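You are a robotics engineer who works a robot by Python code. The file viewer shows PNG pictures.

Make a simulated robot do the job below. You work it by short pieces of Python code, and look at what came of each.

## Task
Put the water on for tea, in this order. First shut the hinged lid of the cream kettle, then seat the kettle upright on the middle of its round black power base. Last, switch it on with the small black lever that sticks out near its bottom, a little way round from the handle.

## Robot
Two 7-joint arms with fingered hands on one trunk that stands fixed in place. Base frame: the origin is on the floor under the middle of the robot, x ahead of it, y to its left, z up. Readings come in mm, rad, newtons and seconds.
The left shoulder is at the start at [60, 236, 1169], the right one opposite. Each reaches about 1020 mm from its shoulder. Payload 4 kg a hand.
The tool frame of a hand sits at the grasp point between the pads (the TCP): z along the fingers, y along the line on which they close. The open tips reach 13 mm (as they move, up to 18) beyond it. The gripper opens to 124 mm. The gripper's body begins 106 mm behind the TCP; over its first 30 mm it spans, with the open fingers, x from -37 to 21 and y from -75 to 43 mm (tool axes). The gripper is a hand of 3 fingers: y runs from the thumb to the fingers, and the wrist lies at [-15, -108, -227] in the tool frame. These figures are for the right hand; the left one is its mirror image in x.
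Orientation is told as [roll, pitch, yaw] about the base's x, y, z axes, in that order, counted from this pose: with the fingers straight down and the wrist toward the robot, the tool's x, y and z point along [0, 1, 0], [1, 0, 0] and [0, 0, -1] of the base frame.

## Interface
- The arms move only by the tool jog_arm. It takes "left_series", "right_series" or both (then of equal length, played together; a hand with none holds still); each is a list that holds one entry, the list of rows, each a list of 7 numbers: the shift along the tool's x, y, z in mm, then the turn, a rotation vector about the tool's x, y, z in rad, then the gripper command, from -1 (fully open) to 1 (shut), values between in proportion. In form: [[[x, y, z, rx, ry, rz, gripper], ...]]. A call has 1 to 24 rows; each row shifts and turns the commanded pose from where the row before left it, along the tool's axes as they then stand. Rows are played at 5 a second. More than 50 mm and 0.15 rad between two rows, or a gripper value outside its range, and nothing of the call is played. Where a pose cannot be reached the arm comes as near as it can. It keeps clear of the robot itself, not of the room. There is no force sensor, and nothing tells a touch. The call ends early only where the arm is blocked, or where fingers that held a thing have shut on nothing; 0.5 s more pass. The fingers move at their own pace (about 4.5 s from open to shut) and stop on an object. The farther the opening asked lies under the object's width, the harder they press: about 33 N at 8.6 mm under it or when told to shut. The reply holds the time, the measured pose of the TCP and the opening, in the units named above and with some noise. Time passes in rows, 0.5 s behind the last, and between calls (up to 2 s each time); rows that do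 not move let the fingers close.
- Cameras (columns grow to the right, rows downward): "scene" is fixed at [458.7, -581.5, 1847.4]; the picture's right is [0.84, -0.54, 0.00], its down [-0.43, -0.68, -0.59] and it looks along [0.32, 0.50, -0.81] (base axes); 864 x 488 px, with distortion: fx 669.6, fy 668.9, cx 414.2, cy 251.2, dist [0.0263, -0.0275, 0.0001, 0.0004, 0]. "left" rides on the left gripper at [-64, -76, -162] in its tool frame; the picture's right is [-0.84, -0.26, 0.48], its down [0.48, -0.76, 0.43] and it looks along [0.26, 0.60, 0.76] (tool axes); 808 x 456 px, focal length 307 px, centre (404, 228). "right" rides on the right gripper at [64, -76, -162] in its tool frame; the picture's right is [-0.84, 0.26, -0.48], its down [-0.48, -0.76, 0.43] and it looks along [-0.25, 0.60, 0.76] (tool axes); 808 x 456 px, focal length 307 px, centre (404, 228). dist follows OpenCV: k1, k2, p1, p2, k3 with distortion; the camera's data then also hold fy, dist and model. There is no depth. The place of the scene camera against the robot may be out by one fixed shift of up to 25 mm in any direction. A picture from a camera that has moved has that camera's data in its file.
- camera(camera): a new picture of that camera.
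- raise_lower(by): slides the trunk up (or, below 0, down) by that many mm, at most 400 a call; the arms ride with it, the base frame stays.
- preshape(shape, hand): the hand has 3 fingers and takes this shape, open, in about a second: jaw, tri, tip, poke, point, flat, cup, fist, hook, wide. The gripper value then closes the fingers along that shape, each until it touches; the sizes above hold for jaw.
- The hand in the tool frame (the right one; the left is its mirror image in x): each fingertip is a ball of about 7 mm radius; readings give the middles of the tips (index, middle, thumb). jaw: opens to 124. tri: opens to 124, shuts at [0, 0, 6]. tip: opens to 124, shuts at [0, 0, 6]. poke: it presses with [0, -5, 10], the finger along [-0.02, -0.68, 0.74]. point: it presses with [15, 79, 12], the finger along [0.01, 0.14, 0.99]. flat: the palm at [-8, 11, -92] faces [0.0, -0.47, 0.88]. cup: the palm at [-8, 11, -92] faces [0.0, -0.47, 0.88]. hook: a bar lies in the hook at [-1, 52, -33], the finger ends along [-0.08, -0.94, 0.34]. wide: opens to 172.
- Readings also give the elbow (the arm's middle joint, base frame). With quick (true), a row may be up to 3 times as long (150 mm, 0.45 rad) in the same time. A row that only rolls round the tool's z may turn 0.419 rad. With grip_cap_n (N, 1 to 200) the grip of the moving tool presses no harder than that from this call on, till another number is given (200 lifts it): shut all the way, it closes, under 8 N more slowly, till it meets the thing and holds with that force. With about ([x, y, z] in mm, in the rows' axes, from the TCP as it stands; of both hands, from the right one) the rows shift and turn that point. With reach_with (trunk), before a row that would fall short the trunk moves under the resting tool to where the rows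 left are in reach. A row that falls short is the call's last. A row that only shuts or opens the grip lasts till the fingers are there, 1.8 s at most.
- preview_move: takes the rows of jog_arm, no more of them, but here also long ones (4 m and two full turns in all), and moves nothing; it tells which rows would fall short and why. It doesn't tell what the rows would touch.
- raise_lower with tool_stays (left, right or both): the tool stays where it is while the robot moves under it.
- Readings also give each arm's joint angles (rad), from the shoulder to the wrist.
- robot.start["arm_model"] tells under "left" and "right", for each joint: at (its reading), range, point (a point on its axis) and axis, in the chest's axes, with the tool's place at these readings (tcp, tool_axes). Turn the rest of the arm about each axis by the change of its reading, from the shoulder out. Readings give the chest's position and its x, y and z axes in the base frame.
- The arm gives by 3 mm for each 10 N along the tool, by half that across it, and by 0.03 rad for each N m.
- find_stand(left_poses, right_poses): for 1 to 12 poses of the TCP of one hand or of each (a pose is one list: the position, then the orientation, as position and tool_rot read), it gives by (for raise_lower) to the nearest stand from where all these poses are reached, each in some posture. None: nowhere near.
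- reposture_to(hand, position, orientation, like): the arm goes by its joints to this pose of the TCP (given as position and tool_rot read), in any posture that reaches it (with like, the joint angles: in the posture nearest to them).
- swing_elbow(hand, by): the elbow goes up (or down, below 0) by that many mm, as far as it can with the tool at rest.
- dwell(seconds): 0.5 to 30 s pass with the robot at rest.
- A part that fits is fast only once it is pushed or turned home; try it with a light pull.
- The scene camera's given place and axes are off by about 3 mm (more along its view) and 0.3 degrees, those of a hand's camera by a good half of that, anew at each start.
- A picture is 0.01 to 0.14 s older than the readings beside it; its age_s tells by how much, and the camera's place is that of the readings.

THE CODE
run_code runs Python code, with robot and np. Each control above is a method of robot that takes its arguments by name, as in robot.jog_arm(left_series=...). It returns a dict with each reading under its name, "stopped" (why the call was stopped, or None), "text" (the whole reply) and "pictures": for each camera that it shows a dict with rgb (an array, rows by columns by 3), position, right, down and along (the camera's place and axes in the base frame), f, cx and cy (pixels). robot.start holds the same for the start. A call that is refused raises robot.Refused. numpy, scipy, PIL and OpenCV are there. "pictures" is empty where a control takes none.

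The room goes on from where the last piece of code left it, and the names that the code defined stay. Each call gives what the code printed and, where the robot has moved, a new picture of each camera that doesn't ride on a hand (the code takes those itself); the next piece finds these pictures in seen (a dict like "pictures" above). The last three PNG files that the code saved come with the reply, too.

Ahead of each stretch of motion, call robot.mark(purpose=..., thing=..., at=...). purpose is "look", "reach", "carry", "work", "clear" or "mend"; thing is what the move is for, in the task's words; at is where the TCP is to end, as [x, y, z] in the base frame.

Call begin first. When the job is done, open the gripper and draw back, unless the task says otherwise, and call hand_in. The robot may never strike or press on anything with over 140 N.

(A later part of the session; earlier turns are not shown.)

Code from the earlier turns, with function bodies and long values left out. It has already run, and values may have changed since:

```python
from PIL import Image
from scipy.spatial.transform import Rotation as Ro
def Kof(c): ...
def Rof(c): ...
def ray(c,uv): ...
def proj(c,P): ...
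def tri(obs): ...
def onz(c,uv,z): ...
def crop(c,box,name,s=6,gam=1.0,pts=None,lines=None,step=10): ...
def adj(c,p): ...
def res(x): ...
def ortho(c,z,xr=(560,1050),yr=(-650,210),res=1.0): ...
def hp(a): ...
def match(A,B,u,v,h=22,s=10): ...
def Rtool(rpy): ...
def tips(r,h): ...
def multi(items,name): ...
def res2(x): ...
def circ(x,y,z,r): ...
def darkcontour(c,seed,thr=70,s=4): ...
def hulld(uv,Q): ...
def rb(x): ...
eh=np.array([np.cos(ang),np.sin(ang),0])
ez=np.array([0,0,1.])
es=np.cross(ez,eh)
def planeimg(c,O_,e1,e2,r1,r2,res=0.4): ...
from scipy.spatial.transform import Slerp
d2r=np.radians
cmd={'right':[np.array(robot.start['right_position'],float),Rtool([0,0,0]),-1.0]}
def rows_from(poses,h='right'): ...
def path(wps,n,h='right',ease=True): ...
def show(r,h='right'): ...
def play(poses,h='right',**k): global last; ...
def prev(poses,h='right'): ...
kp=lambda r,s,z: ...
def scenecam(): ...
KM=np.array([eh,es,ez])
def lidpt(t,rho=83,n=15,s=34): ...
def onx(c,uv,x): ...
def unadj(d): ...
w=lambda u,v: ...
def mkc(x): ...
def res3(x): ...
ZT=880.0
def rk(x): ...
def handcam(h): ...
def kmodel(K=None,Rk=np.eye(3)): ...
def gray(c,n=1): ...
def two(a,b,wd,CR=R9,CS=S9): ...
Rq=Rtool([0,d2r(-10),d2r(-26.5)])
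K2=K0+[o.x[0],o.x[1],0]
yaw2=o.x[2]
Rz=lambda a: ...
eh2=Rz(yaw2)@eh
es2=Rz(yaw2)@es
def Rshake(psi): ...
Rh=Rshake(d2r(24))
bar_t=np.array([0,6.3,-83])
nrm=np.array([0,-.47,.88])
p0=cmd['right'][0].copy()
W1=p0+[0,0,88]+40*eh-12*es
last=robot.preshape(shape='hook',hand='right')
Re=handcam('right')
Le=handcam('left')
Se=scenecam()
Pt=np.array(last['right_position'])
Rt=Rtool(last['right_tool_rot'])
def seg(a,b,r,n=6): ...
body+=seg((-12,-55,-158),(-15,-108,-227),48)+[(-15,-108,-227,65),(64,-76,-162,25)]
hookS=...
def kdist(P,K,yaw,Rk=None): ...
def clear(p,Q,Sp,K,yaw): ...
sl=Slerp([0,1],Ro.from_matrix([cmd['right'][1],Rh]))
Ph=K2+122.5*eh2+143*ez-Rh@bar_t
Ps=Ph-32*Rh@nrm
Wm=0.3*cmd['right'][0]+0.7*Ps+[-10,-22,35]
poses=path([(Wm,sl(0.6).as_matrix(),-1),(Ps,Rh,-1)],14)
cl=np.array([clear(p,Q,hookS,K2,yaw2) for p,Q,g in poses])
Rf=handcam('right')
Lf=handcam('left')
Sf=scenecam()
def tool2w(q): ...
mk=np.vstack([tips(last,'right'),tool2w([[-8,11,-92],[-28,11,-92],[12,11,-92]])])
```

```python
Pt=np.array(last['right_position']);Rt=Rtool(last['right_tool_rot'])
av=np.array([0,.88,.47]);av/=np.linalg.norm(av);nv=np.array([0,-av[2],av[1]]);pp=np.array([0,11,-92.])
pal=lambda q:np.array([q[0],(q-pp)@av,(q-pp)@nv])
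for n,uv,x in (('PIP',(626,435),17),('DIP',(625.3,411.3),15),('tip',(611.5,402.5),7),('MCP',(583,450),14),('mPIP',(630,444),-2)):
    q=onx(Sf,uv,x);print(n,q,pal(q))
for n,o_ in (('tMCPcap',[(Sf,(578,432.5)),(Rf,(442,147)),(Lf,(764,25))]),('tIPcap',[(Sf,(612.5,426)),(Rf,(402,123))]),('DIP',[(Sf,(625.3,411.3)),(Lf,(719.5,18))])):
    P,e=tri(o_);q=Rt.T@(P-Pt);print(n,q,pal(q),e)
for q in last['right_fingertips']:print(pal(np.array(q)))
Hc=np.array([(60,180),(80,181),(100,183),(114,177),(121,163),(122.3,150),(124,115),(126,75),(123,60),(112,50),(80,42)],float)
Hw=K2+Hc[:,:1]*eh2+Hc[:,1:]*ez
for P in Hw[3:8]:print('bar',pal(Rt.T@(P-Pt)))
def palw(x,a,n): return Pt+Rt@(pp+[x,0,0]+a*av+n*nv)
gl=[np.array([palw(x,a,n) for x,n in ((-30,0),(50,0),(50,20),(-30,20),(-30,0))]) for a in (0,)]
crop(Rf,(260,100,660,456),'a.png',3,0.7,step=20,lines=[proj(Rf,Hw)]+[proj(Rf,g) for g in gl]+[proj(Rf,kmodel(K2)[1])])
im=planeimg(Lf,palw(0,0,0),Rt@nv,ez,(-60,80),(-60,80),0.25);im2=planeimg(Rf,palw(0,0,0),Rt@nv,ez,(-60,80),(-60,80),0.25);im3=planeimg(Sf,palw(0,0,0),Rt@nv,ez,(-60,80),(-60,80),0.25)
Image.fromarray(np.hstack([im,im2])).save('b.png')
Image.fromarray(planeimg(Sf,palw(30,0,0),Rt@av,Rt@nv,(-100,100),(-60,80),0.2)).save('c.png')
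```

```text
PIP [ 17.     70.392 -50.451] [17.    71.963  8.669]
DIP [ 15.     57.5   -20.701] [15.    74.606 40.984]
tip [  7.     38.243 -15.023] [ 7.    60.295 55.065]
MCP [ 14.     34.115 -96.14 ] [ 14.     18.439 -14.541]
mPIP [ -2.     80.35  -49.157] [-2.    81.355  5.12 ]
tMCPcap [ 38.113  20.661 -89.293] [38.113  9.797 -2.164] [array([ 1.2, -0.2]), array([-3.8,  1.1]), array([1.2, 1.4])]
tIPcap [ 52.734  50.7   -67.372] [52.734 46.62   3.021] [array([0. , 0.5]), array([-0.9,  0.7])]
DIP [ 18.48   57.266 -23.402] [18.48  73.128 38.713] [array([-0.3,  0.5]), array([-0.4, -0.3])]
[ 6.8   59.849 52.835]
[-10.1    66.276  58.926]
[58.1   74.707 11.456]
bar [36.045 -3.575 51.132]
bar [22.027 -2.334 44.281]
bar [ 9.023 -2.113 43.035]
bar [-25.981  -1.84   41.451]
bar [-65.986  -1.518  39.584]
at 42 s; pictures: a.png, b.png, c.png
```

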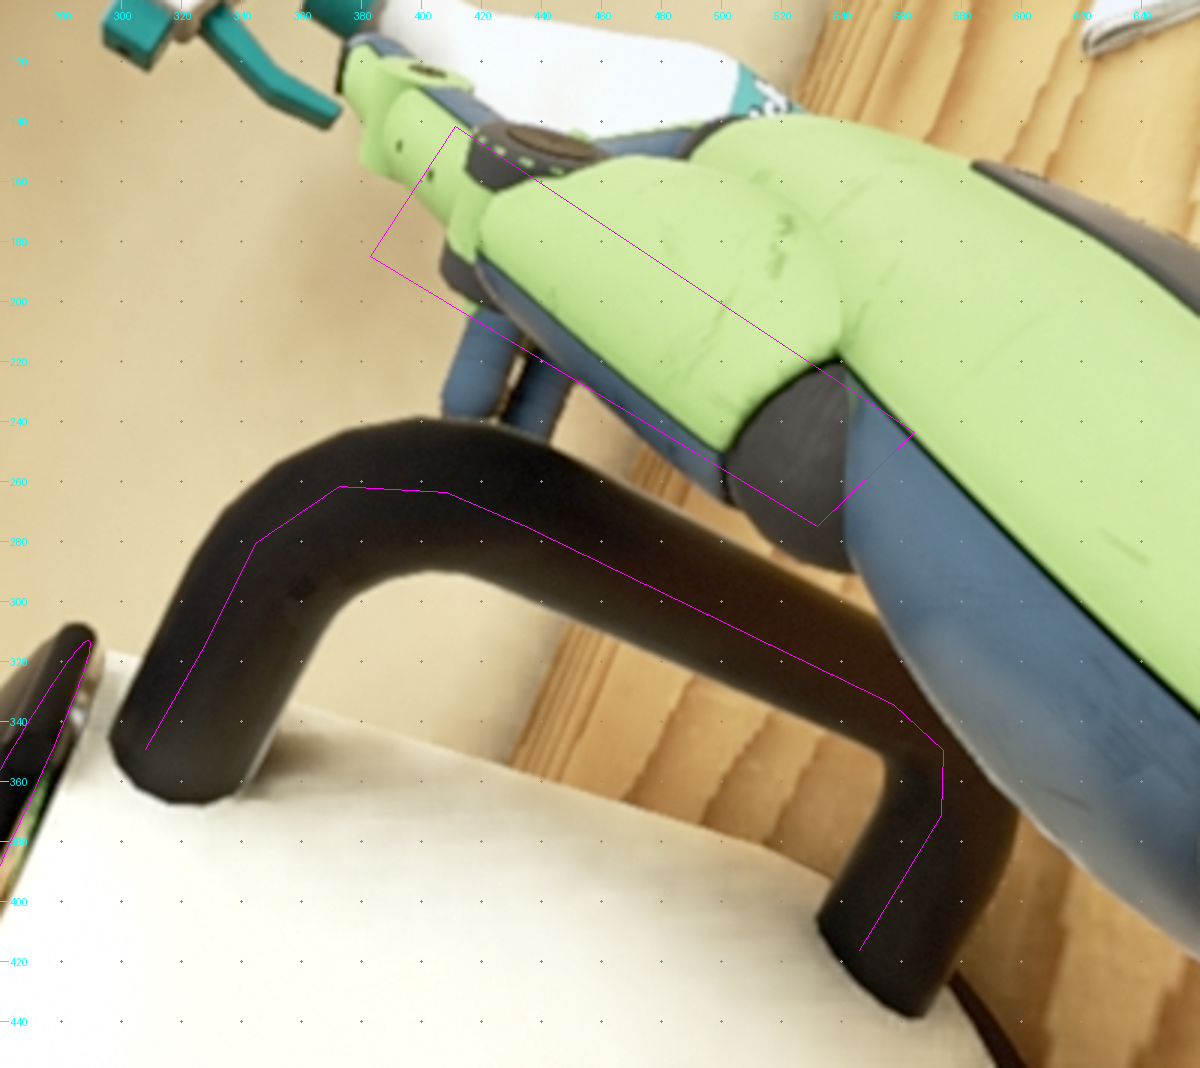

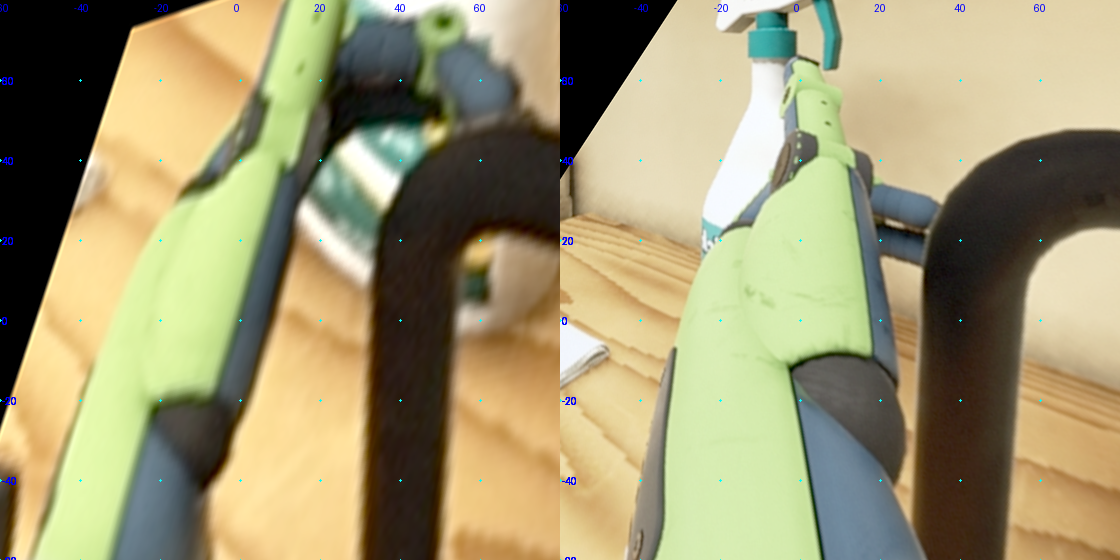

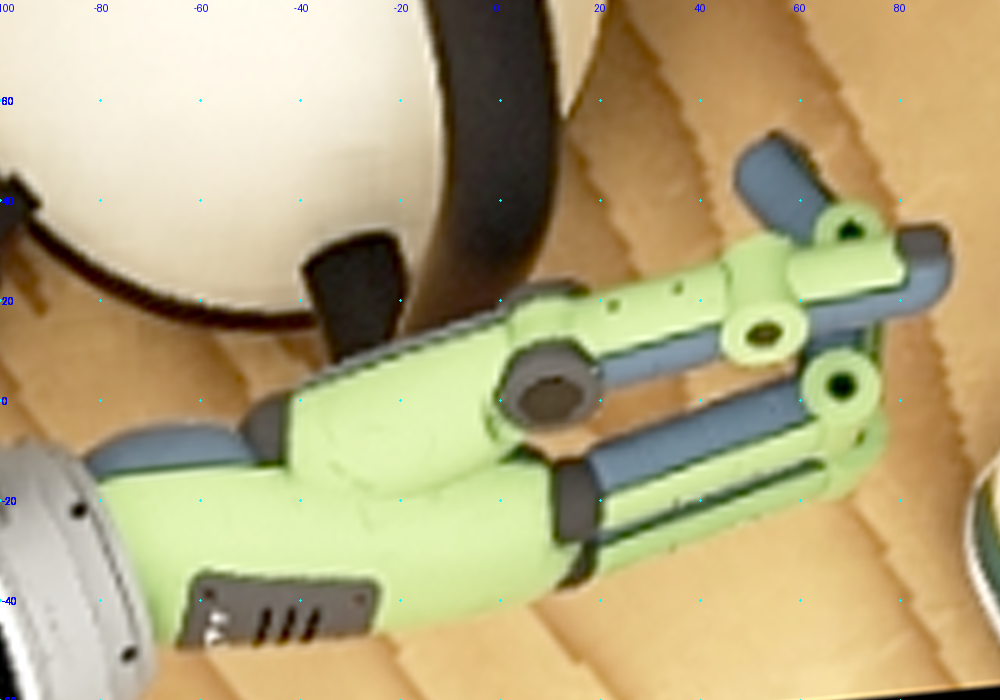

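```python
Pal=np.c_[[1,0,0],av,nv]   # palm axes in tool frame
def hookpose(phi,a,n,zb,K=None,yaw=None,delta=10):
    # bar centre (r=123, height zb) sits at palm coords (0,a,n)
    K=K2 if K is None else K; yaw=yaw2 if yaw is None else yaw
    e=Rz(yaw)@eh; s=Rz(yaw)@es
    nw=Rz(-d2r(delta))@(-e); Rw=np.c_[ez,np.cross(nw,ez),nw]
    Rw=Ro.from_rotvec(s*d2r(phi)).as_matrix()@Rw
    Q=Rw@Pal.T
    return K+123*e+zb*ez-Q@(pp+a*av+n*nv),Q
cmd['right'][0]=cmd['right'][0]+np.array([1.2,-1.6,-1.8])
p,Q=hookpose(14,2,26,142)
print(p,Q[:,0],Q[:,0]@eh2,clear(p,Q,hookS,K2,yaw2))
assert Q[:,0]@eh2>0
robot.mark(purpose='reach',thing='handle of the kettle',at=[float(v) for v in p])
r=play(path([(p,Q,-0.3)],7))
def look():
    global Pt,Rt
    Pt=np.array(last['right_position']);Rt=Rtool(last['right_tool_rot'])
    return handcam('right'),handcam('left'),scenecam()
Rg_,Lg,Sg=look()
for q in last['right_fingertips']:print(pal(np.array(q)))
for P in Hw[3:8]:print('bar',pal(Rt.T@(P-Pt)))
crop(Rg_,(260,60,660,456),'a.png',3,0.7,step=20,lines=[proj(Rg_,Hw)])
Image.fromarray(planeimg(Sg,palw(16,0,0),Rt@av,Rt@nv,(-100,100),(-60,100),0.2)).save('b.png')
crop(Lg,(620,0,808,220),'c.png',5,0.6)
```

```text
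[ 856.902 -368.301 1035.045] [-0.112 -0.214  0.97 ] 0.2419218955996677 [ 48. 130.  12.  48.  48.]
t 43.5 stopped None pos [856.0, -366.8, 1035.4] rot [100.898   8.766 -65.031] w 25.9 
 tips [[6.5, 16.8, -30.7], [-10.0, 17.5, -24.9], [57.8, 71.1, -48.4]] elbow [428.7, -287.8, 1316.5] q [-0.054, 1.079, -0.508, 1.628, 0.058, -1.201, 1.883] chest [2.3, 1.0, 1169.1]
 err [-0.902  1.501  0.355] [ 0.079  0.257 -0.153]
[ 6.5   33.995 51.339]
[-10.     37.345  56.125]
[57.8   73.553 10.145]
bar [31.473  0.703 42.071]
bar [19.574  2.55  32.071]
bar [ 7.271  3.376 27.754]
bar [-26.287   5.291  17.848]
bar [-64.624   7.49    6.473]
at 44 s; pictures: scene, a.png, b.png, c.png
```

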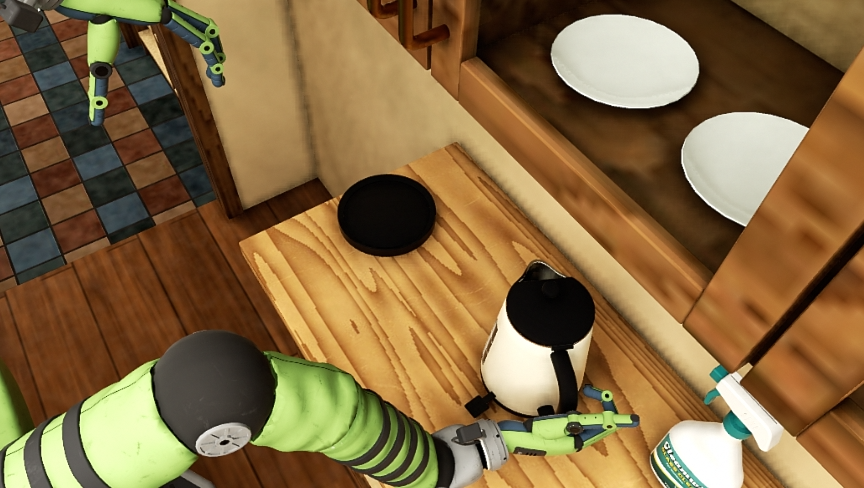

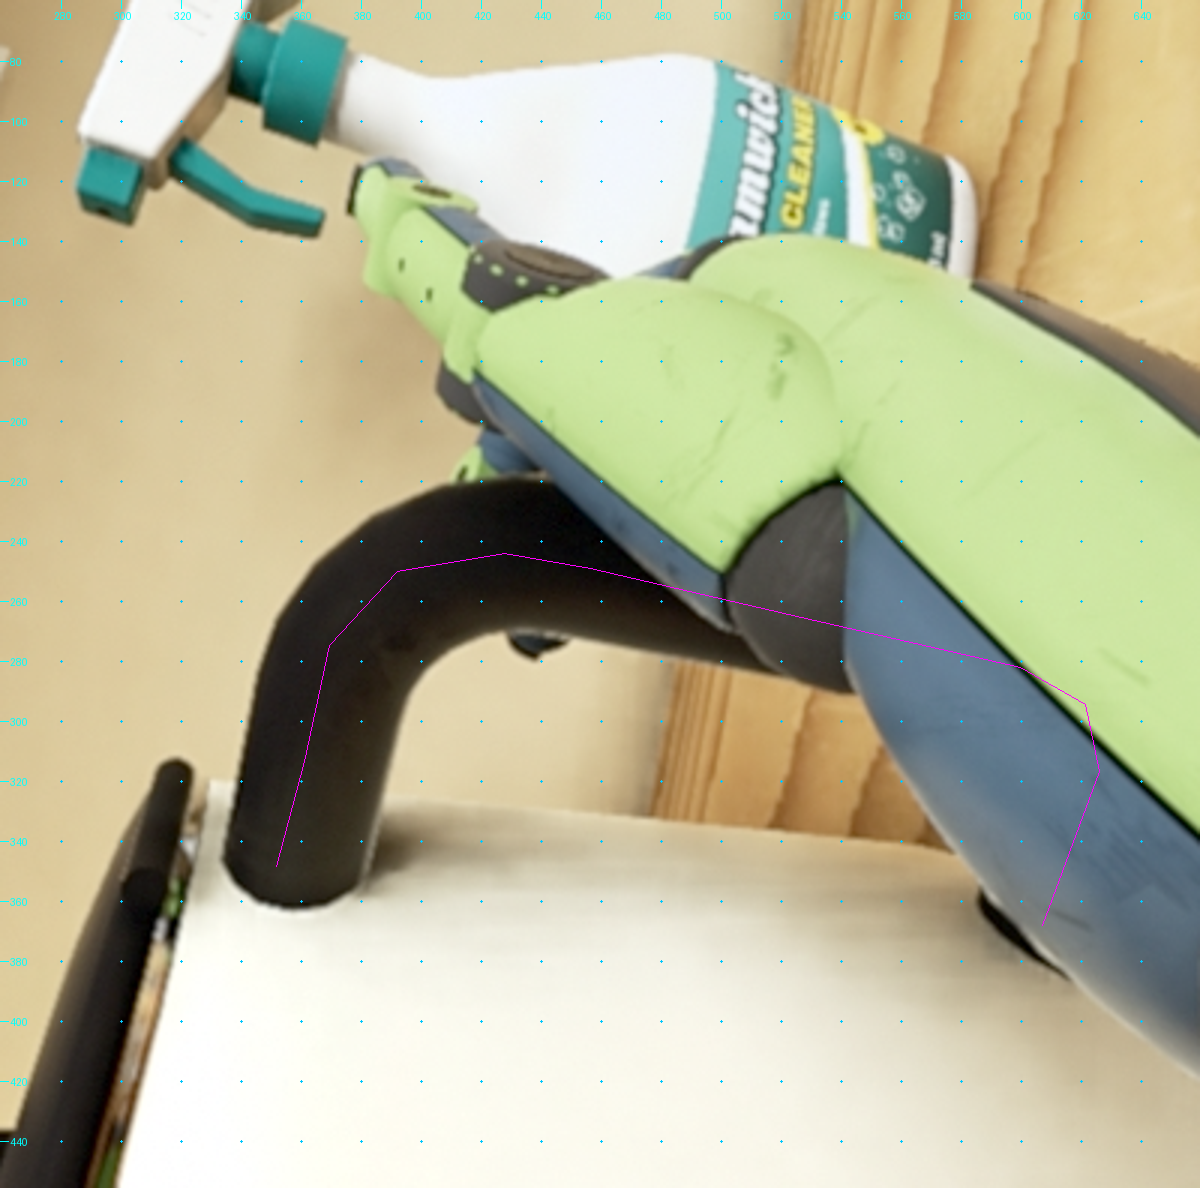

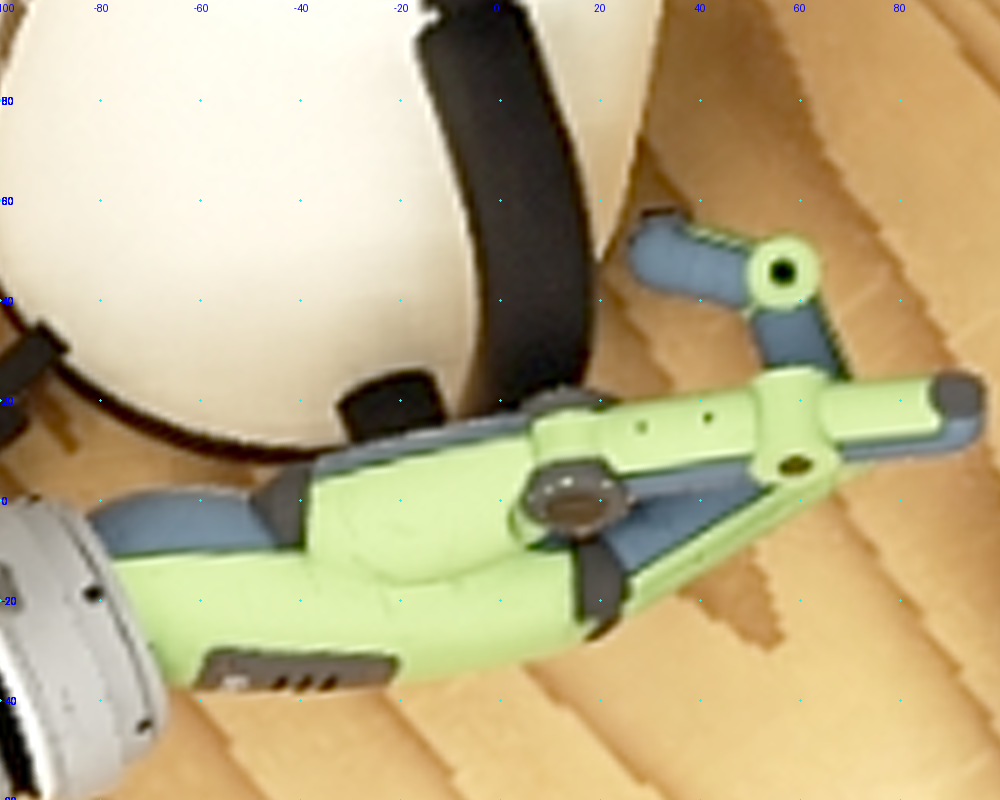

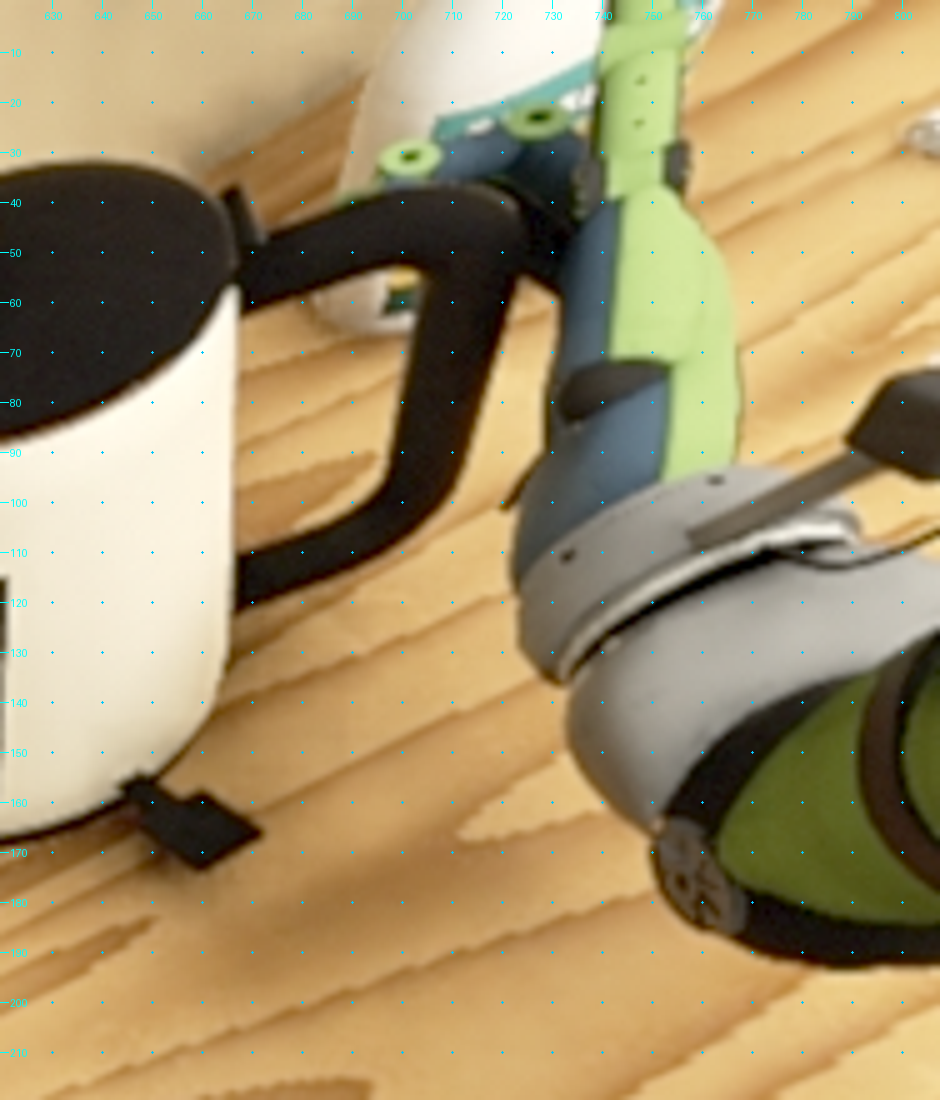

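```python
def hookpose(phi,a,n,zb,beta=0,delta=10):
    e=eh2; s=es2
    nw=Rz(-d2r(delta))@(-e); Rw=np.c_[ez,np.cross(nw,ez),nw]
    Rw=Ro.from_rotvec(s*d2r(phi)).as_matrix()@Rw
    Rw=Ro.from_rotvec(e*d2r(beta)).as_matrix()@Rw
    Q=Rw@Pal.T
    return K2+123*e+zb*ez-Q@(pp+a*av+n*nv),Q
p,Q=hookpose(22,18.5,20,142,beta=8)
for P in Hw[3:8]:print('bar',pal(Q.T@(P-p)))
print('wrist',p+Q@[-15,-108,-227])
assert (p+Q@[-15,-108,-227])[2]>945 and pal(Q.T@(Hw[5]-p))[1]>pal(Q.T@(Hw[6]-p))[1]
robot.mark(purpose='reach',thing='handle of the kettle',at=[float(v) for v in p])
r=play(path([(p,Q,0.3)],7))
Rg_,Lg,Sg=look()
for q in last['right_fingertips']:print(pal(np.array(q)))
for P in Hw[3:8]:print('bar',pal(Rt.T@(P-Pt)))
for nm,A,B,pp_ in (('S',Se,Sg,[(560,352),(476,408),(530,335)]),('L',Le,Lg,[(662,166),(612,158),(575,85)])):
    for (u,v) in pp_:
        m=match(gray(A),gray(B),u,v,h=8,s=10); print(nm,(u,v),m and np.round(np.array(m)-[u,v,0],2))
crop(Rg_,(260,60,660,456),'a.png',3,0.7,step=20,lines=[proj(Rg_,Hw)])
Image.fromarray(planeimg(Sg,palw(16,0,0),Rt@av,Rt@nv,(-100,100),(-60,100),0.2)).save('b.png')
crop(Lg,(620,0,808,220),'c.png',5,0.6)
```

```text
bar [28.764 19.593 41.85 ]
bar [18.532 19.703 30.006]
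bar [ 7.083 18.968 23.755]
bar [-24.416  16.7     8.571]
bar [-60.393  14.116  -8.835]
wrist [ 606.86  -341.938  962.304]
t 45.5 stopped None pos [843.8, -354.1, 1049.9] rot [112.071   6.933 -62.853] w 14.6 
 tips [[5.7, 6.4, -46.1], [-10.0, 5.5, -42.6], [45.3, 75.6, -49.9]] elbow [435.2, -287.3, 1297.9] q [-0.031, 1.136, -0.468, 1.606, 0.087, -1.414, 1.951] chest [2.6, 1.1, 1169.2]
 err [0.813 0.378 0.964] [-0.068  0.294 -0.049]
[ 5.7   17.566 42.654]
[-10.     18.421  46.166]
[45.3   76.816  6.702]
bar [27.988 19.104 40.617]
bar [17.708 19.265 28.815]
bar [ 6.232 18.575 22.61 ]
bar [-25.335  16.426   7.55 ]
bar [-61.39   13.979  -9.714]
S (560, 352) [-1.31  1.1   0.92]
S (476, 408) [-1.25 -0.26  0.95]
S (530, 335) [-0.09  1.07  1.  ]
L (662, 166) [-0.2   0.99  0.99]
L (612, 158) [-0.03 -0.05  0.99]
L (575, 85) [ 1.5  -0.18  0.98]
at 45 s; pictures: scene, a.png, b.png, c.png
```

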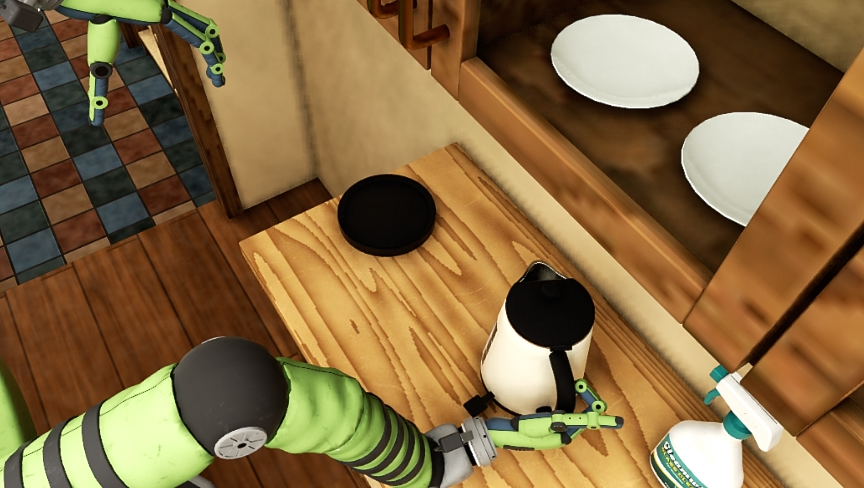

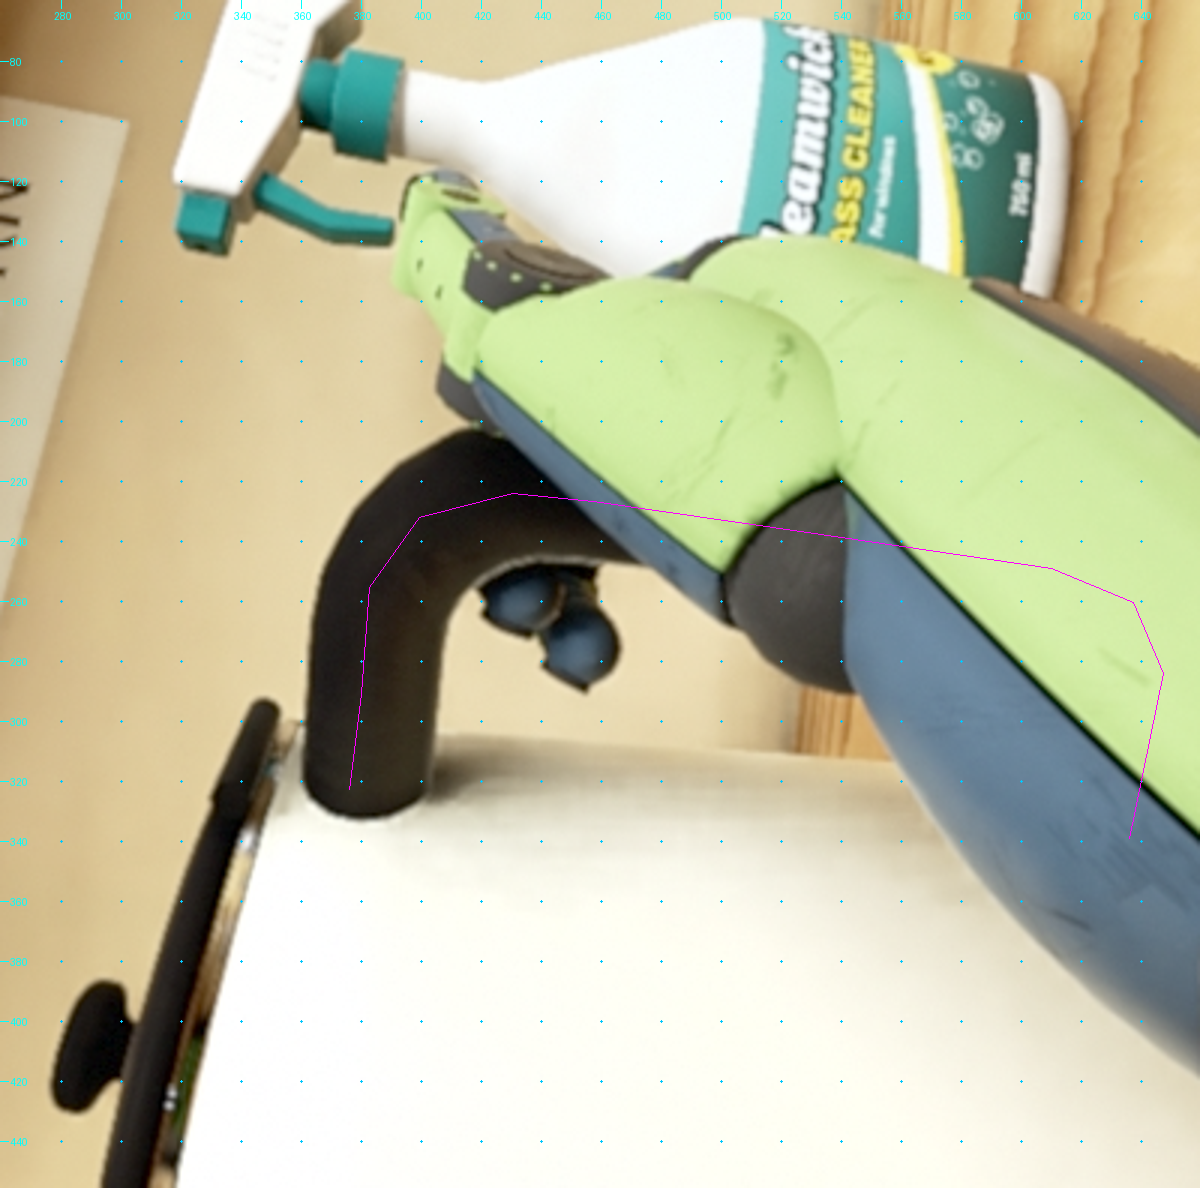

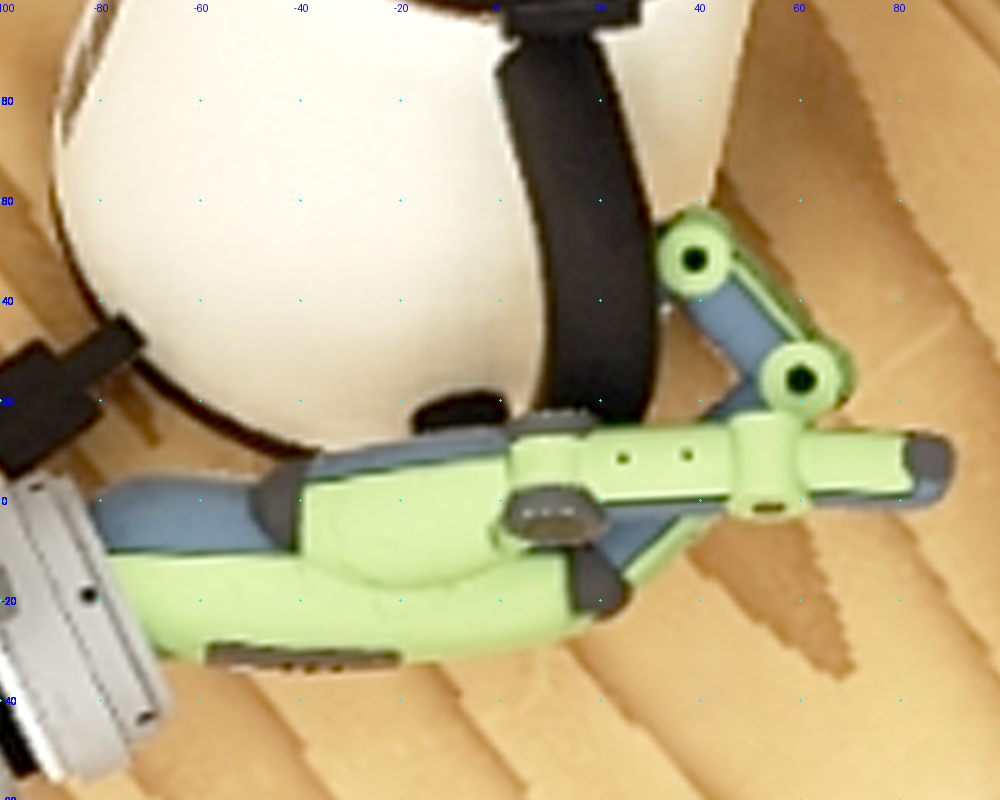

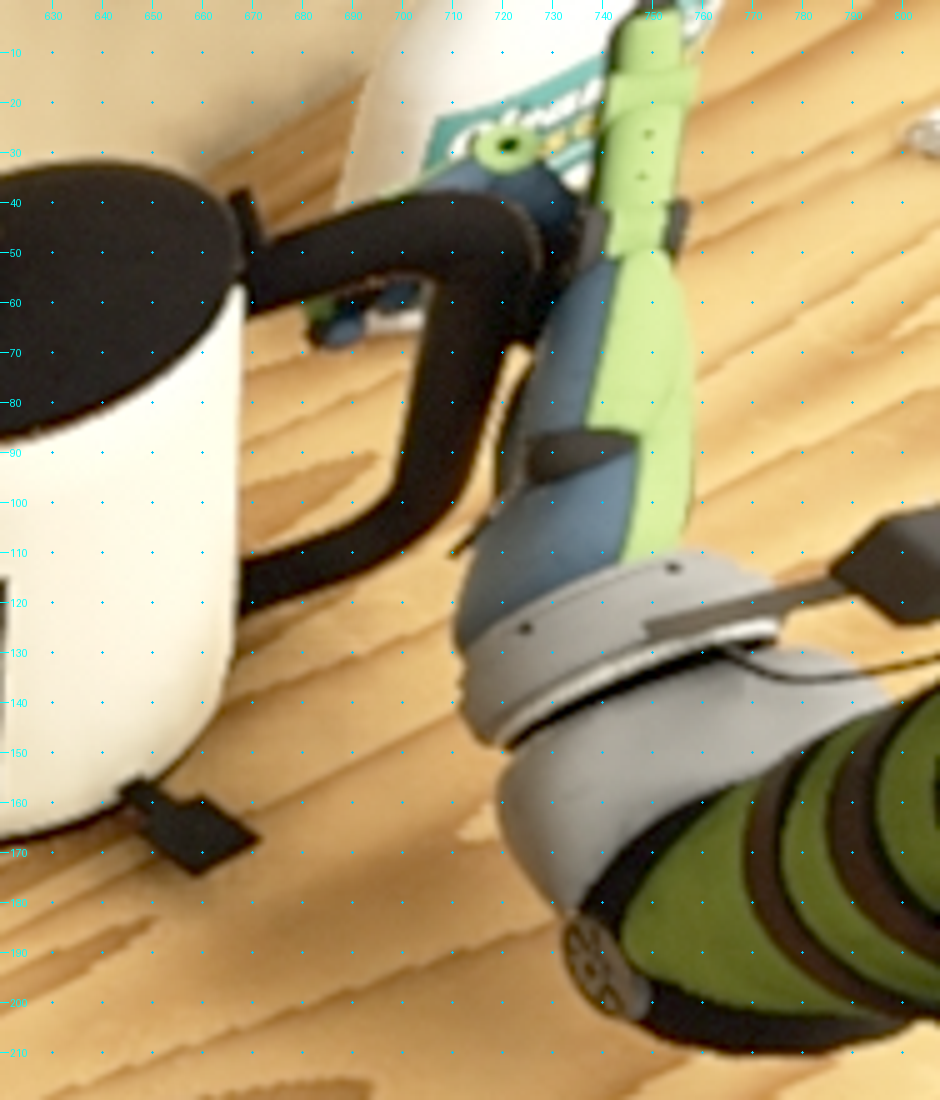

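```python
p,Q,_=cmd['right']
robot.mark(purpose='reach',thing='handle of the kettle',at=[float(v) for v in p])
r=play([(p,Q,1)]*2)
Rh_,Lh,Sh=look()
for q in last['right_fingertips']:print(pal(np.array(q)))
for nm,A,B,pp_ in (('S',Se,Sh,[(560,352),(476,408),(530,335)]),('L',Le,Lh,[(662,166),(612,158),(575,85)])):
    for (u,v) in pp_:
        m=match(gray(A),gray(B),u,v,h=8,s=10); print(nm,(u,v),m and np.round(np.array(m)-[u,v,0],2))
crop(Rh_,(260,60,660,456),'a.png',3,0.7,step=20,lines=[proj(Rh_,Hw)])
crop(Sh,(450,250,640,470),'b.png',5,0.6)
crop(Lh,(550,0,808,220),'c.png',5,0.6)
```

```text
t 46.7 stopped None pos [844.9, -352.8, 1050.1] rot [112.3     6.818 -62.624] w 3.5 
 tips [[6.0, 1.1, -61.6], [-9.5, 1.0, -61.8], [45.8, 75.6, -49.4]] elbow [435.2, -287.3, 1297.9] q [-0.03, 1.138, -0.466, 1.602, 0.086, -1.414, 1.951] chest [2.7, 1.2, 1169.2]
 err [1.913 1.678 1.164] [-0.066  0.039  0.152]
[ 6.     5.589 31.479]
[-9.5    5.407 31.35 ]
[45.8   77.051  7.143]
S (560, 352) [-1.42  1.19  0.91]
S (476, 408) [-1.32 -0.54  0.91]
S (530, 335) [-0.16  1.1   1.  ]
L (662, 166) [-0.19  0.97  0.99]
L (612, 158) [ 0.02 -0.06  1.  ]
L (575, 85) [ 0.98 -0.68  0.98]
at 47 s; pictures: scene, a.png, b.png, c.png
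```

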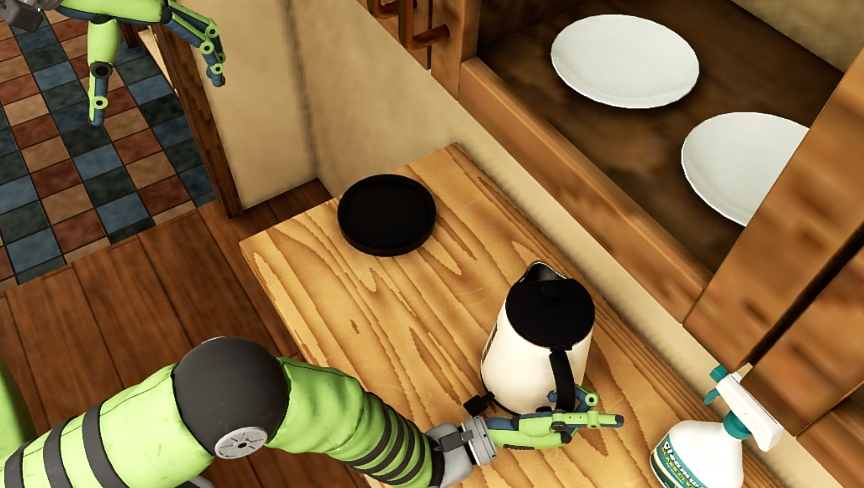

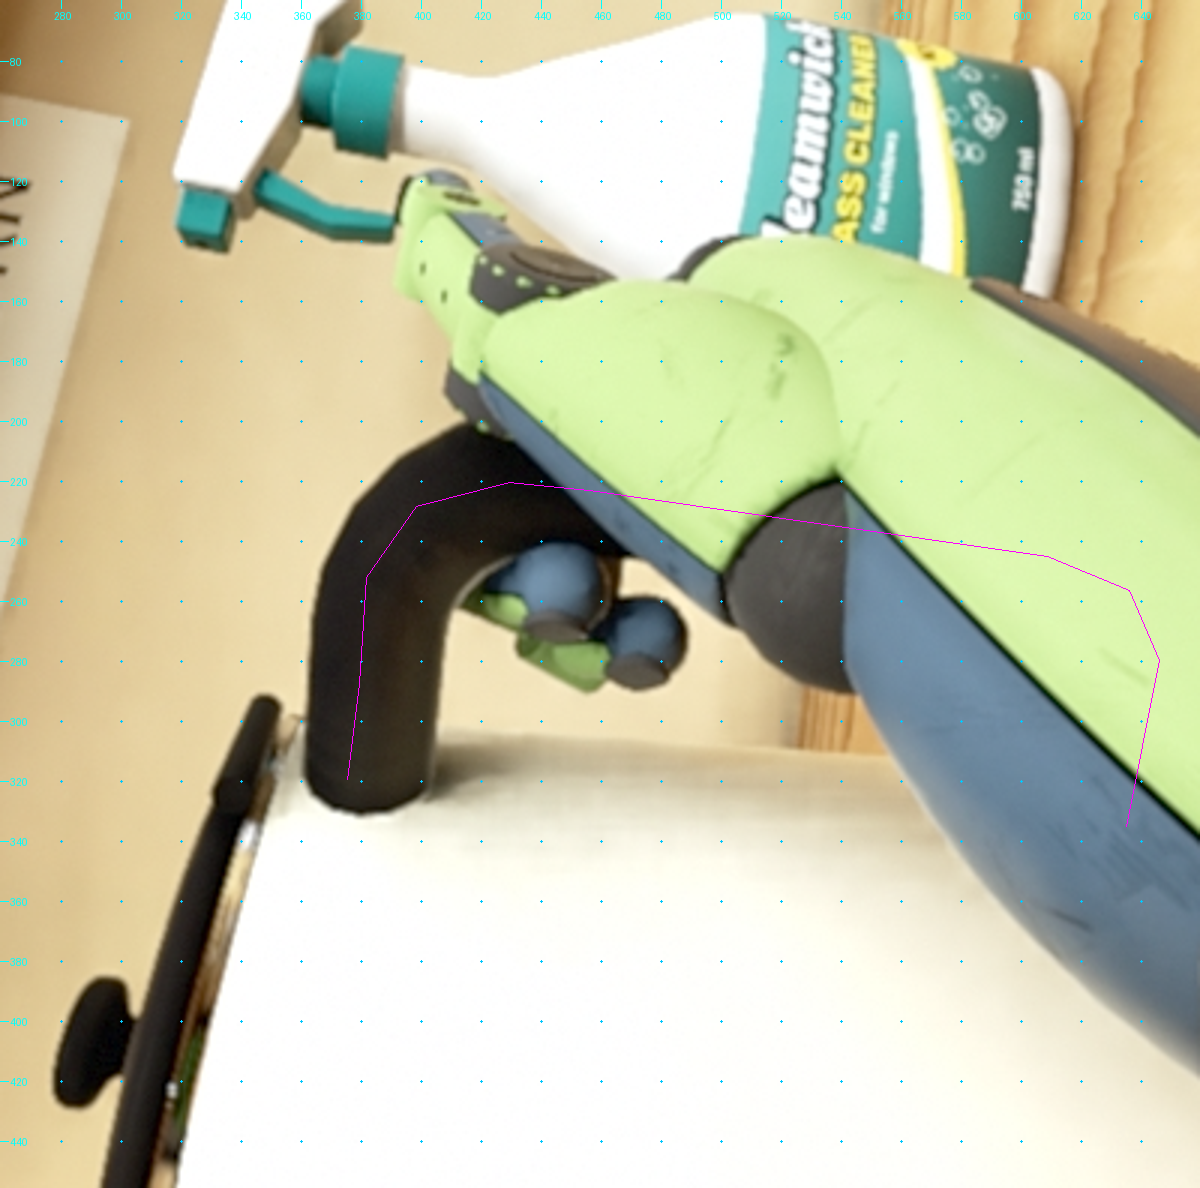

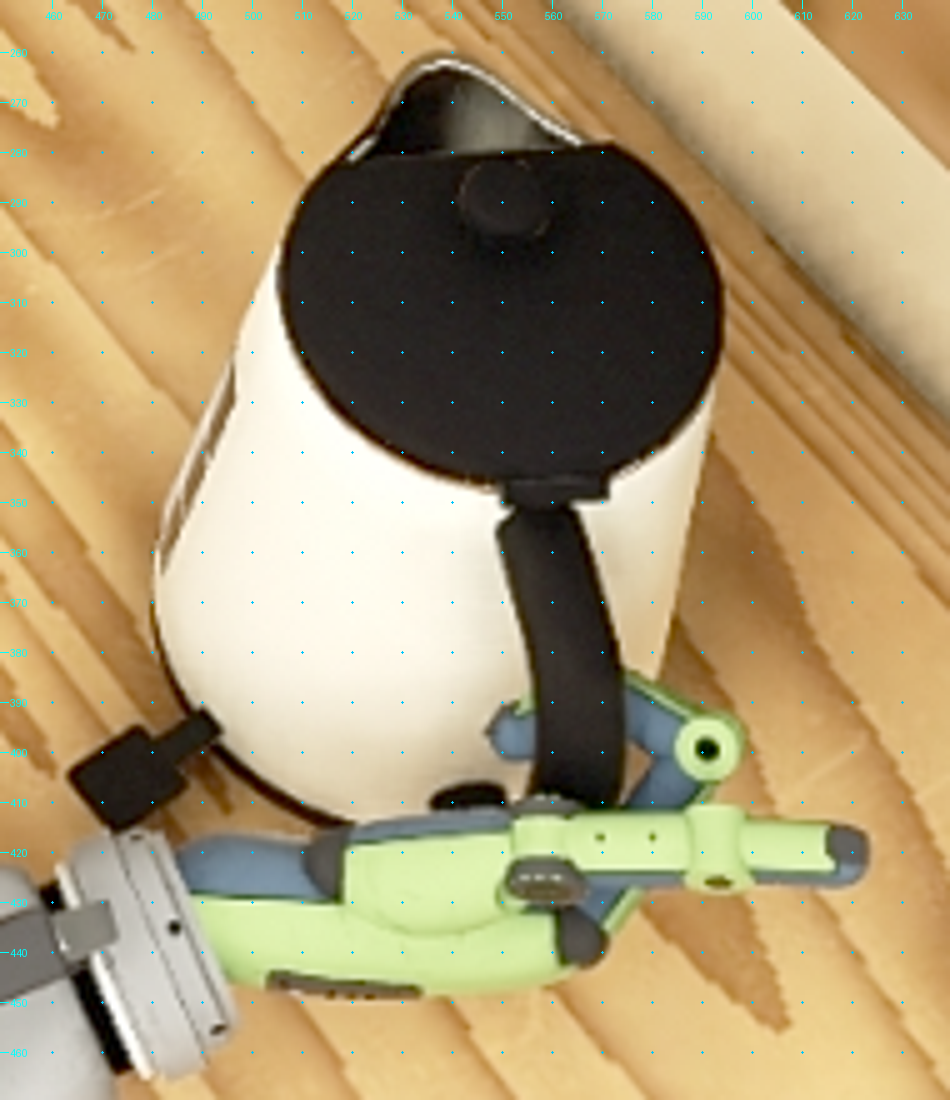

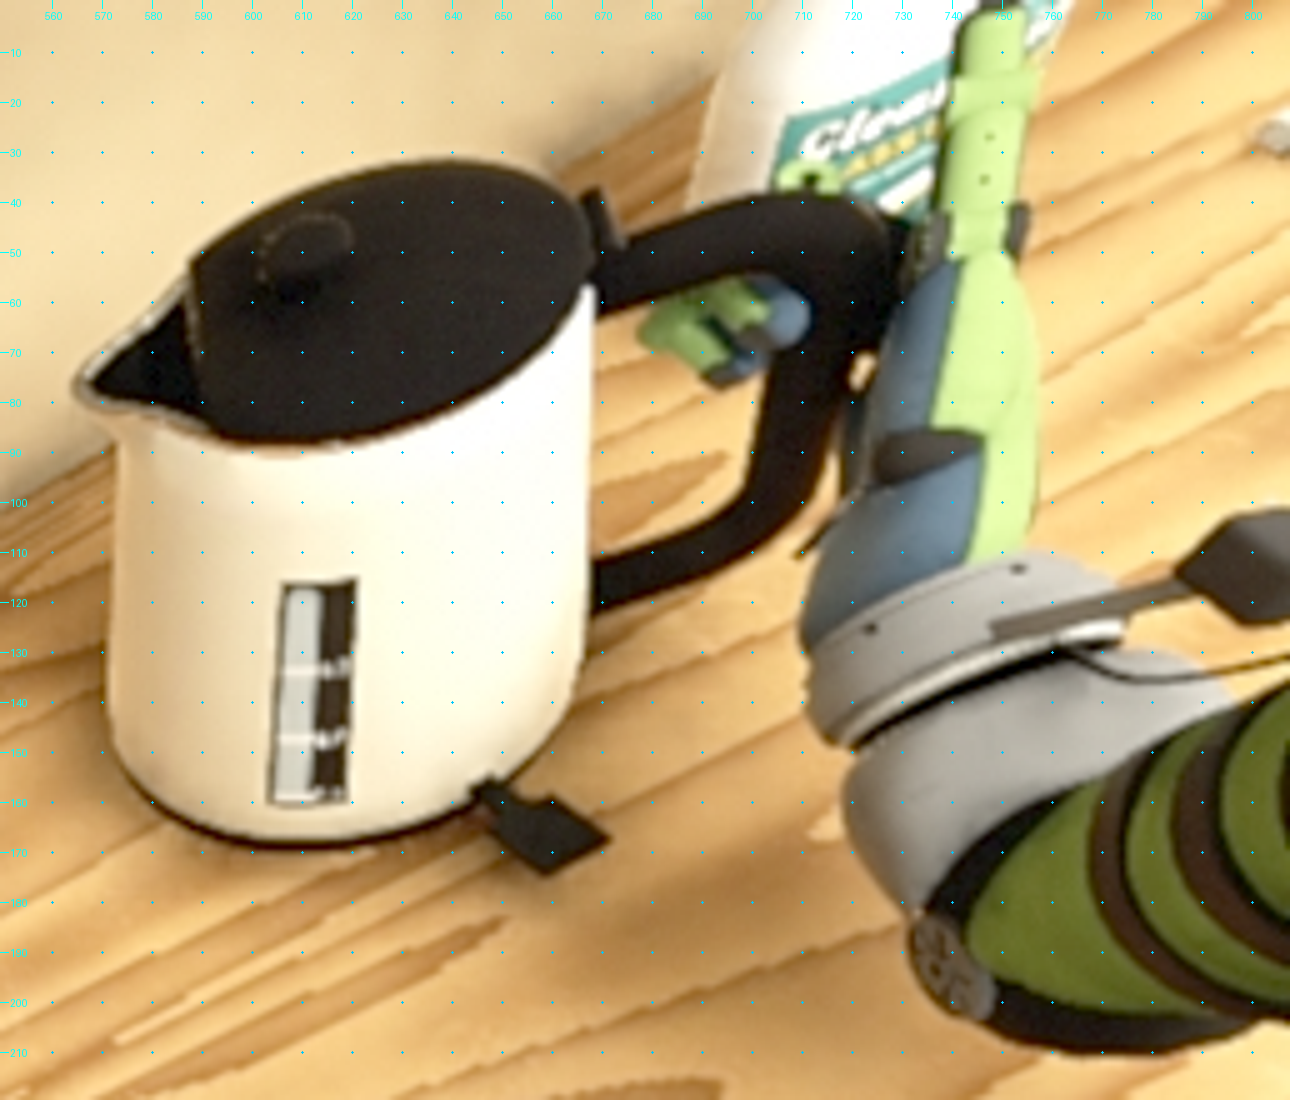

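```python
Rh_,Lh,Sh=look(); hookgrasp=last
p0,Q0,_=cmd['right']; piv=K2+123*eh2+142*ez
def moved(p,Q,piv,rv,dp):
    M=Ro.from_rotvec(rv).as_matrix(); return piv+M@(p-piv)+dp,M@Q
poses=[(*moved(p0,Q0,piv,es2*d2r(a),z*ez),1) for a,z in ((1.5,1),(4,3),(6.5,7),(8.5,12),(9.6,17),(10,21))]
robot.mark(purpose='carry',thing='cream kettle',at=[float(v) for v in poses[-1][0]])
r=play(poses)
Ri,Li,Si=look()
for q in last['right_fingertips']:print(pal(np.array(q)))
multi([((c,(230,130,580,456),2,0.7),dict(step=20)) for c in (Rh_,Ri)],'a.png')
multi([((c,(450,230,640,470),4,0.6),dict(step=20)) for c in (Sh,Si)],'b.png')
multi([((c,(540,0,780,200),3,0.6),dict(step=20)) for c in (Lh,Li)],'c.png')
```

```text
t 48.5 stopped None pos [839.7, -359.5, 1081.5] rot [120.665  11.86  -61.077] w 0.0 
 tips [[6.4, -8.2, -80.2], [-9.6, -4.3, -80.5], [45.8, 75.6, -49.4]] elbow [431.3, -299.6, 1307.1] q [-0.007, 1.096, -0.4, 1.613, 0.098, -1.449, 2.046] chest [2.7, -1.5, 1168.4]
 err [-0.712 -0.093  1.879] [-0.615 -0.272  0.292]
[  6.4   -11.377  19.454]
[-9.6   -8.078 17.352]
[45.8   77.051  7.143]
at 48 s; pictures: scene, a.png, b.png, c.png
```

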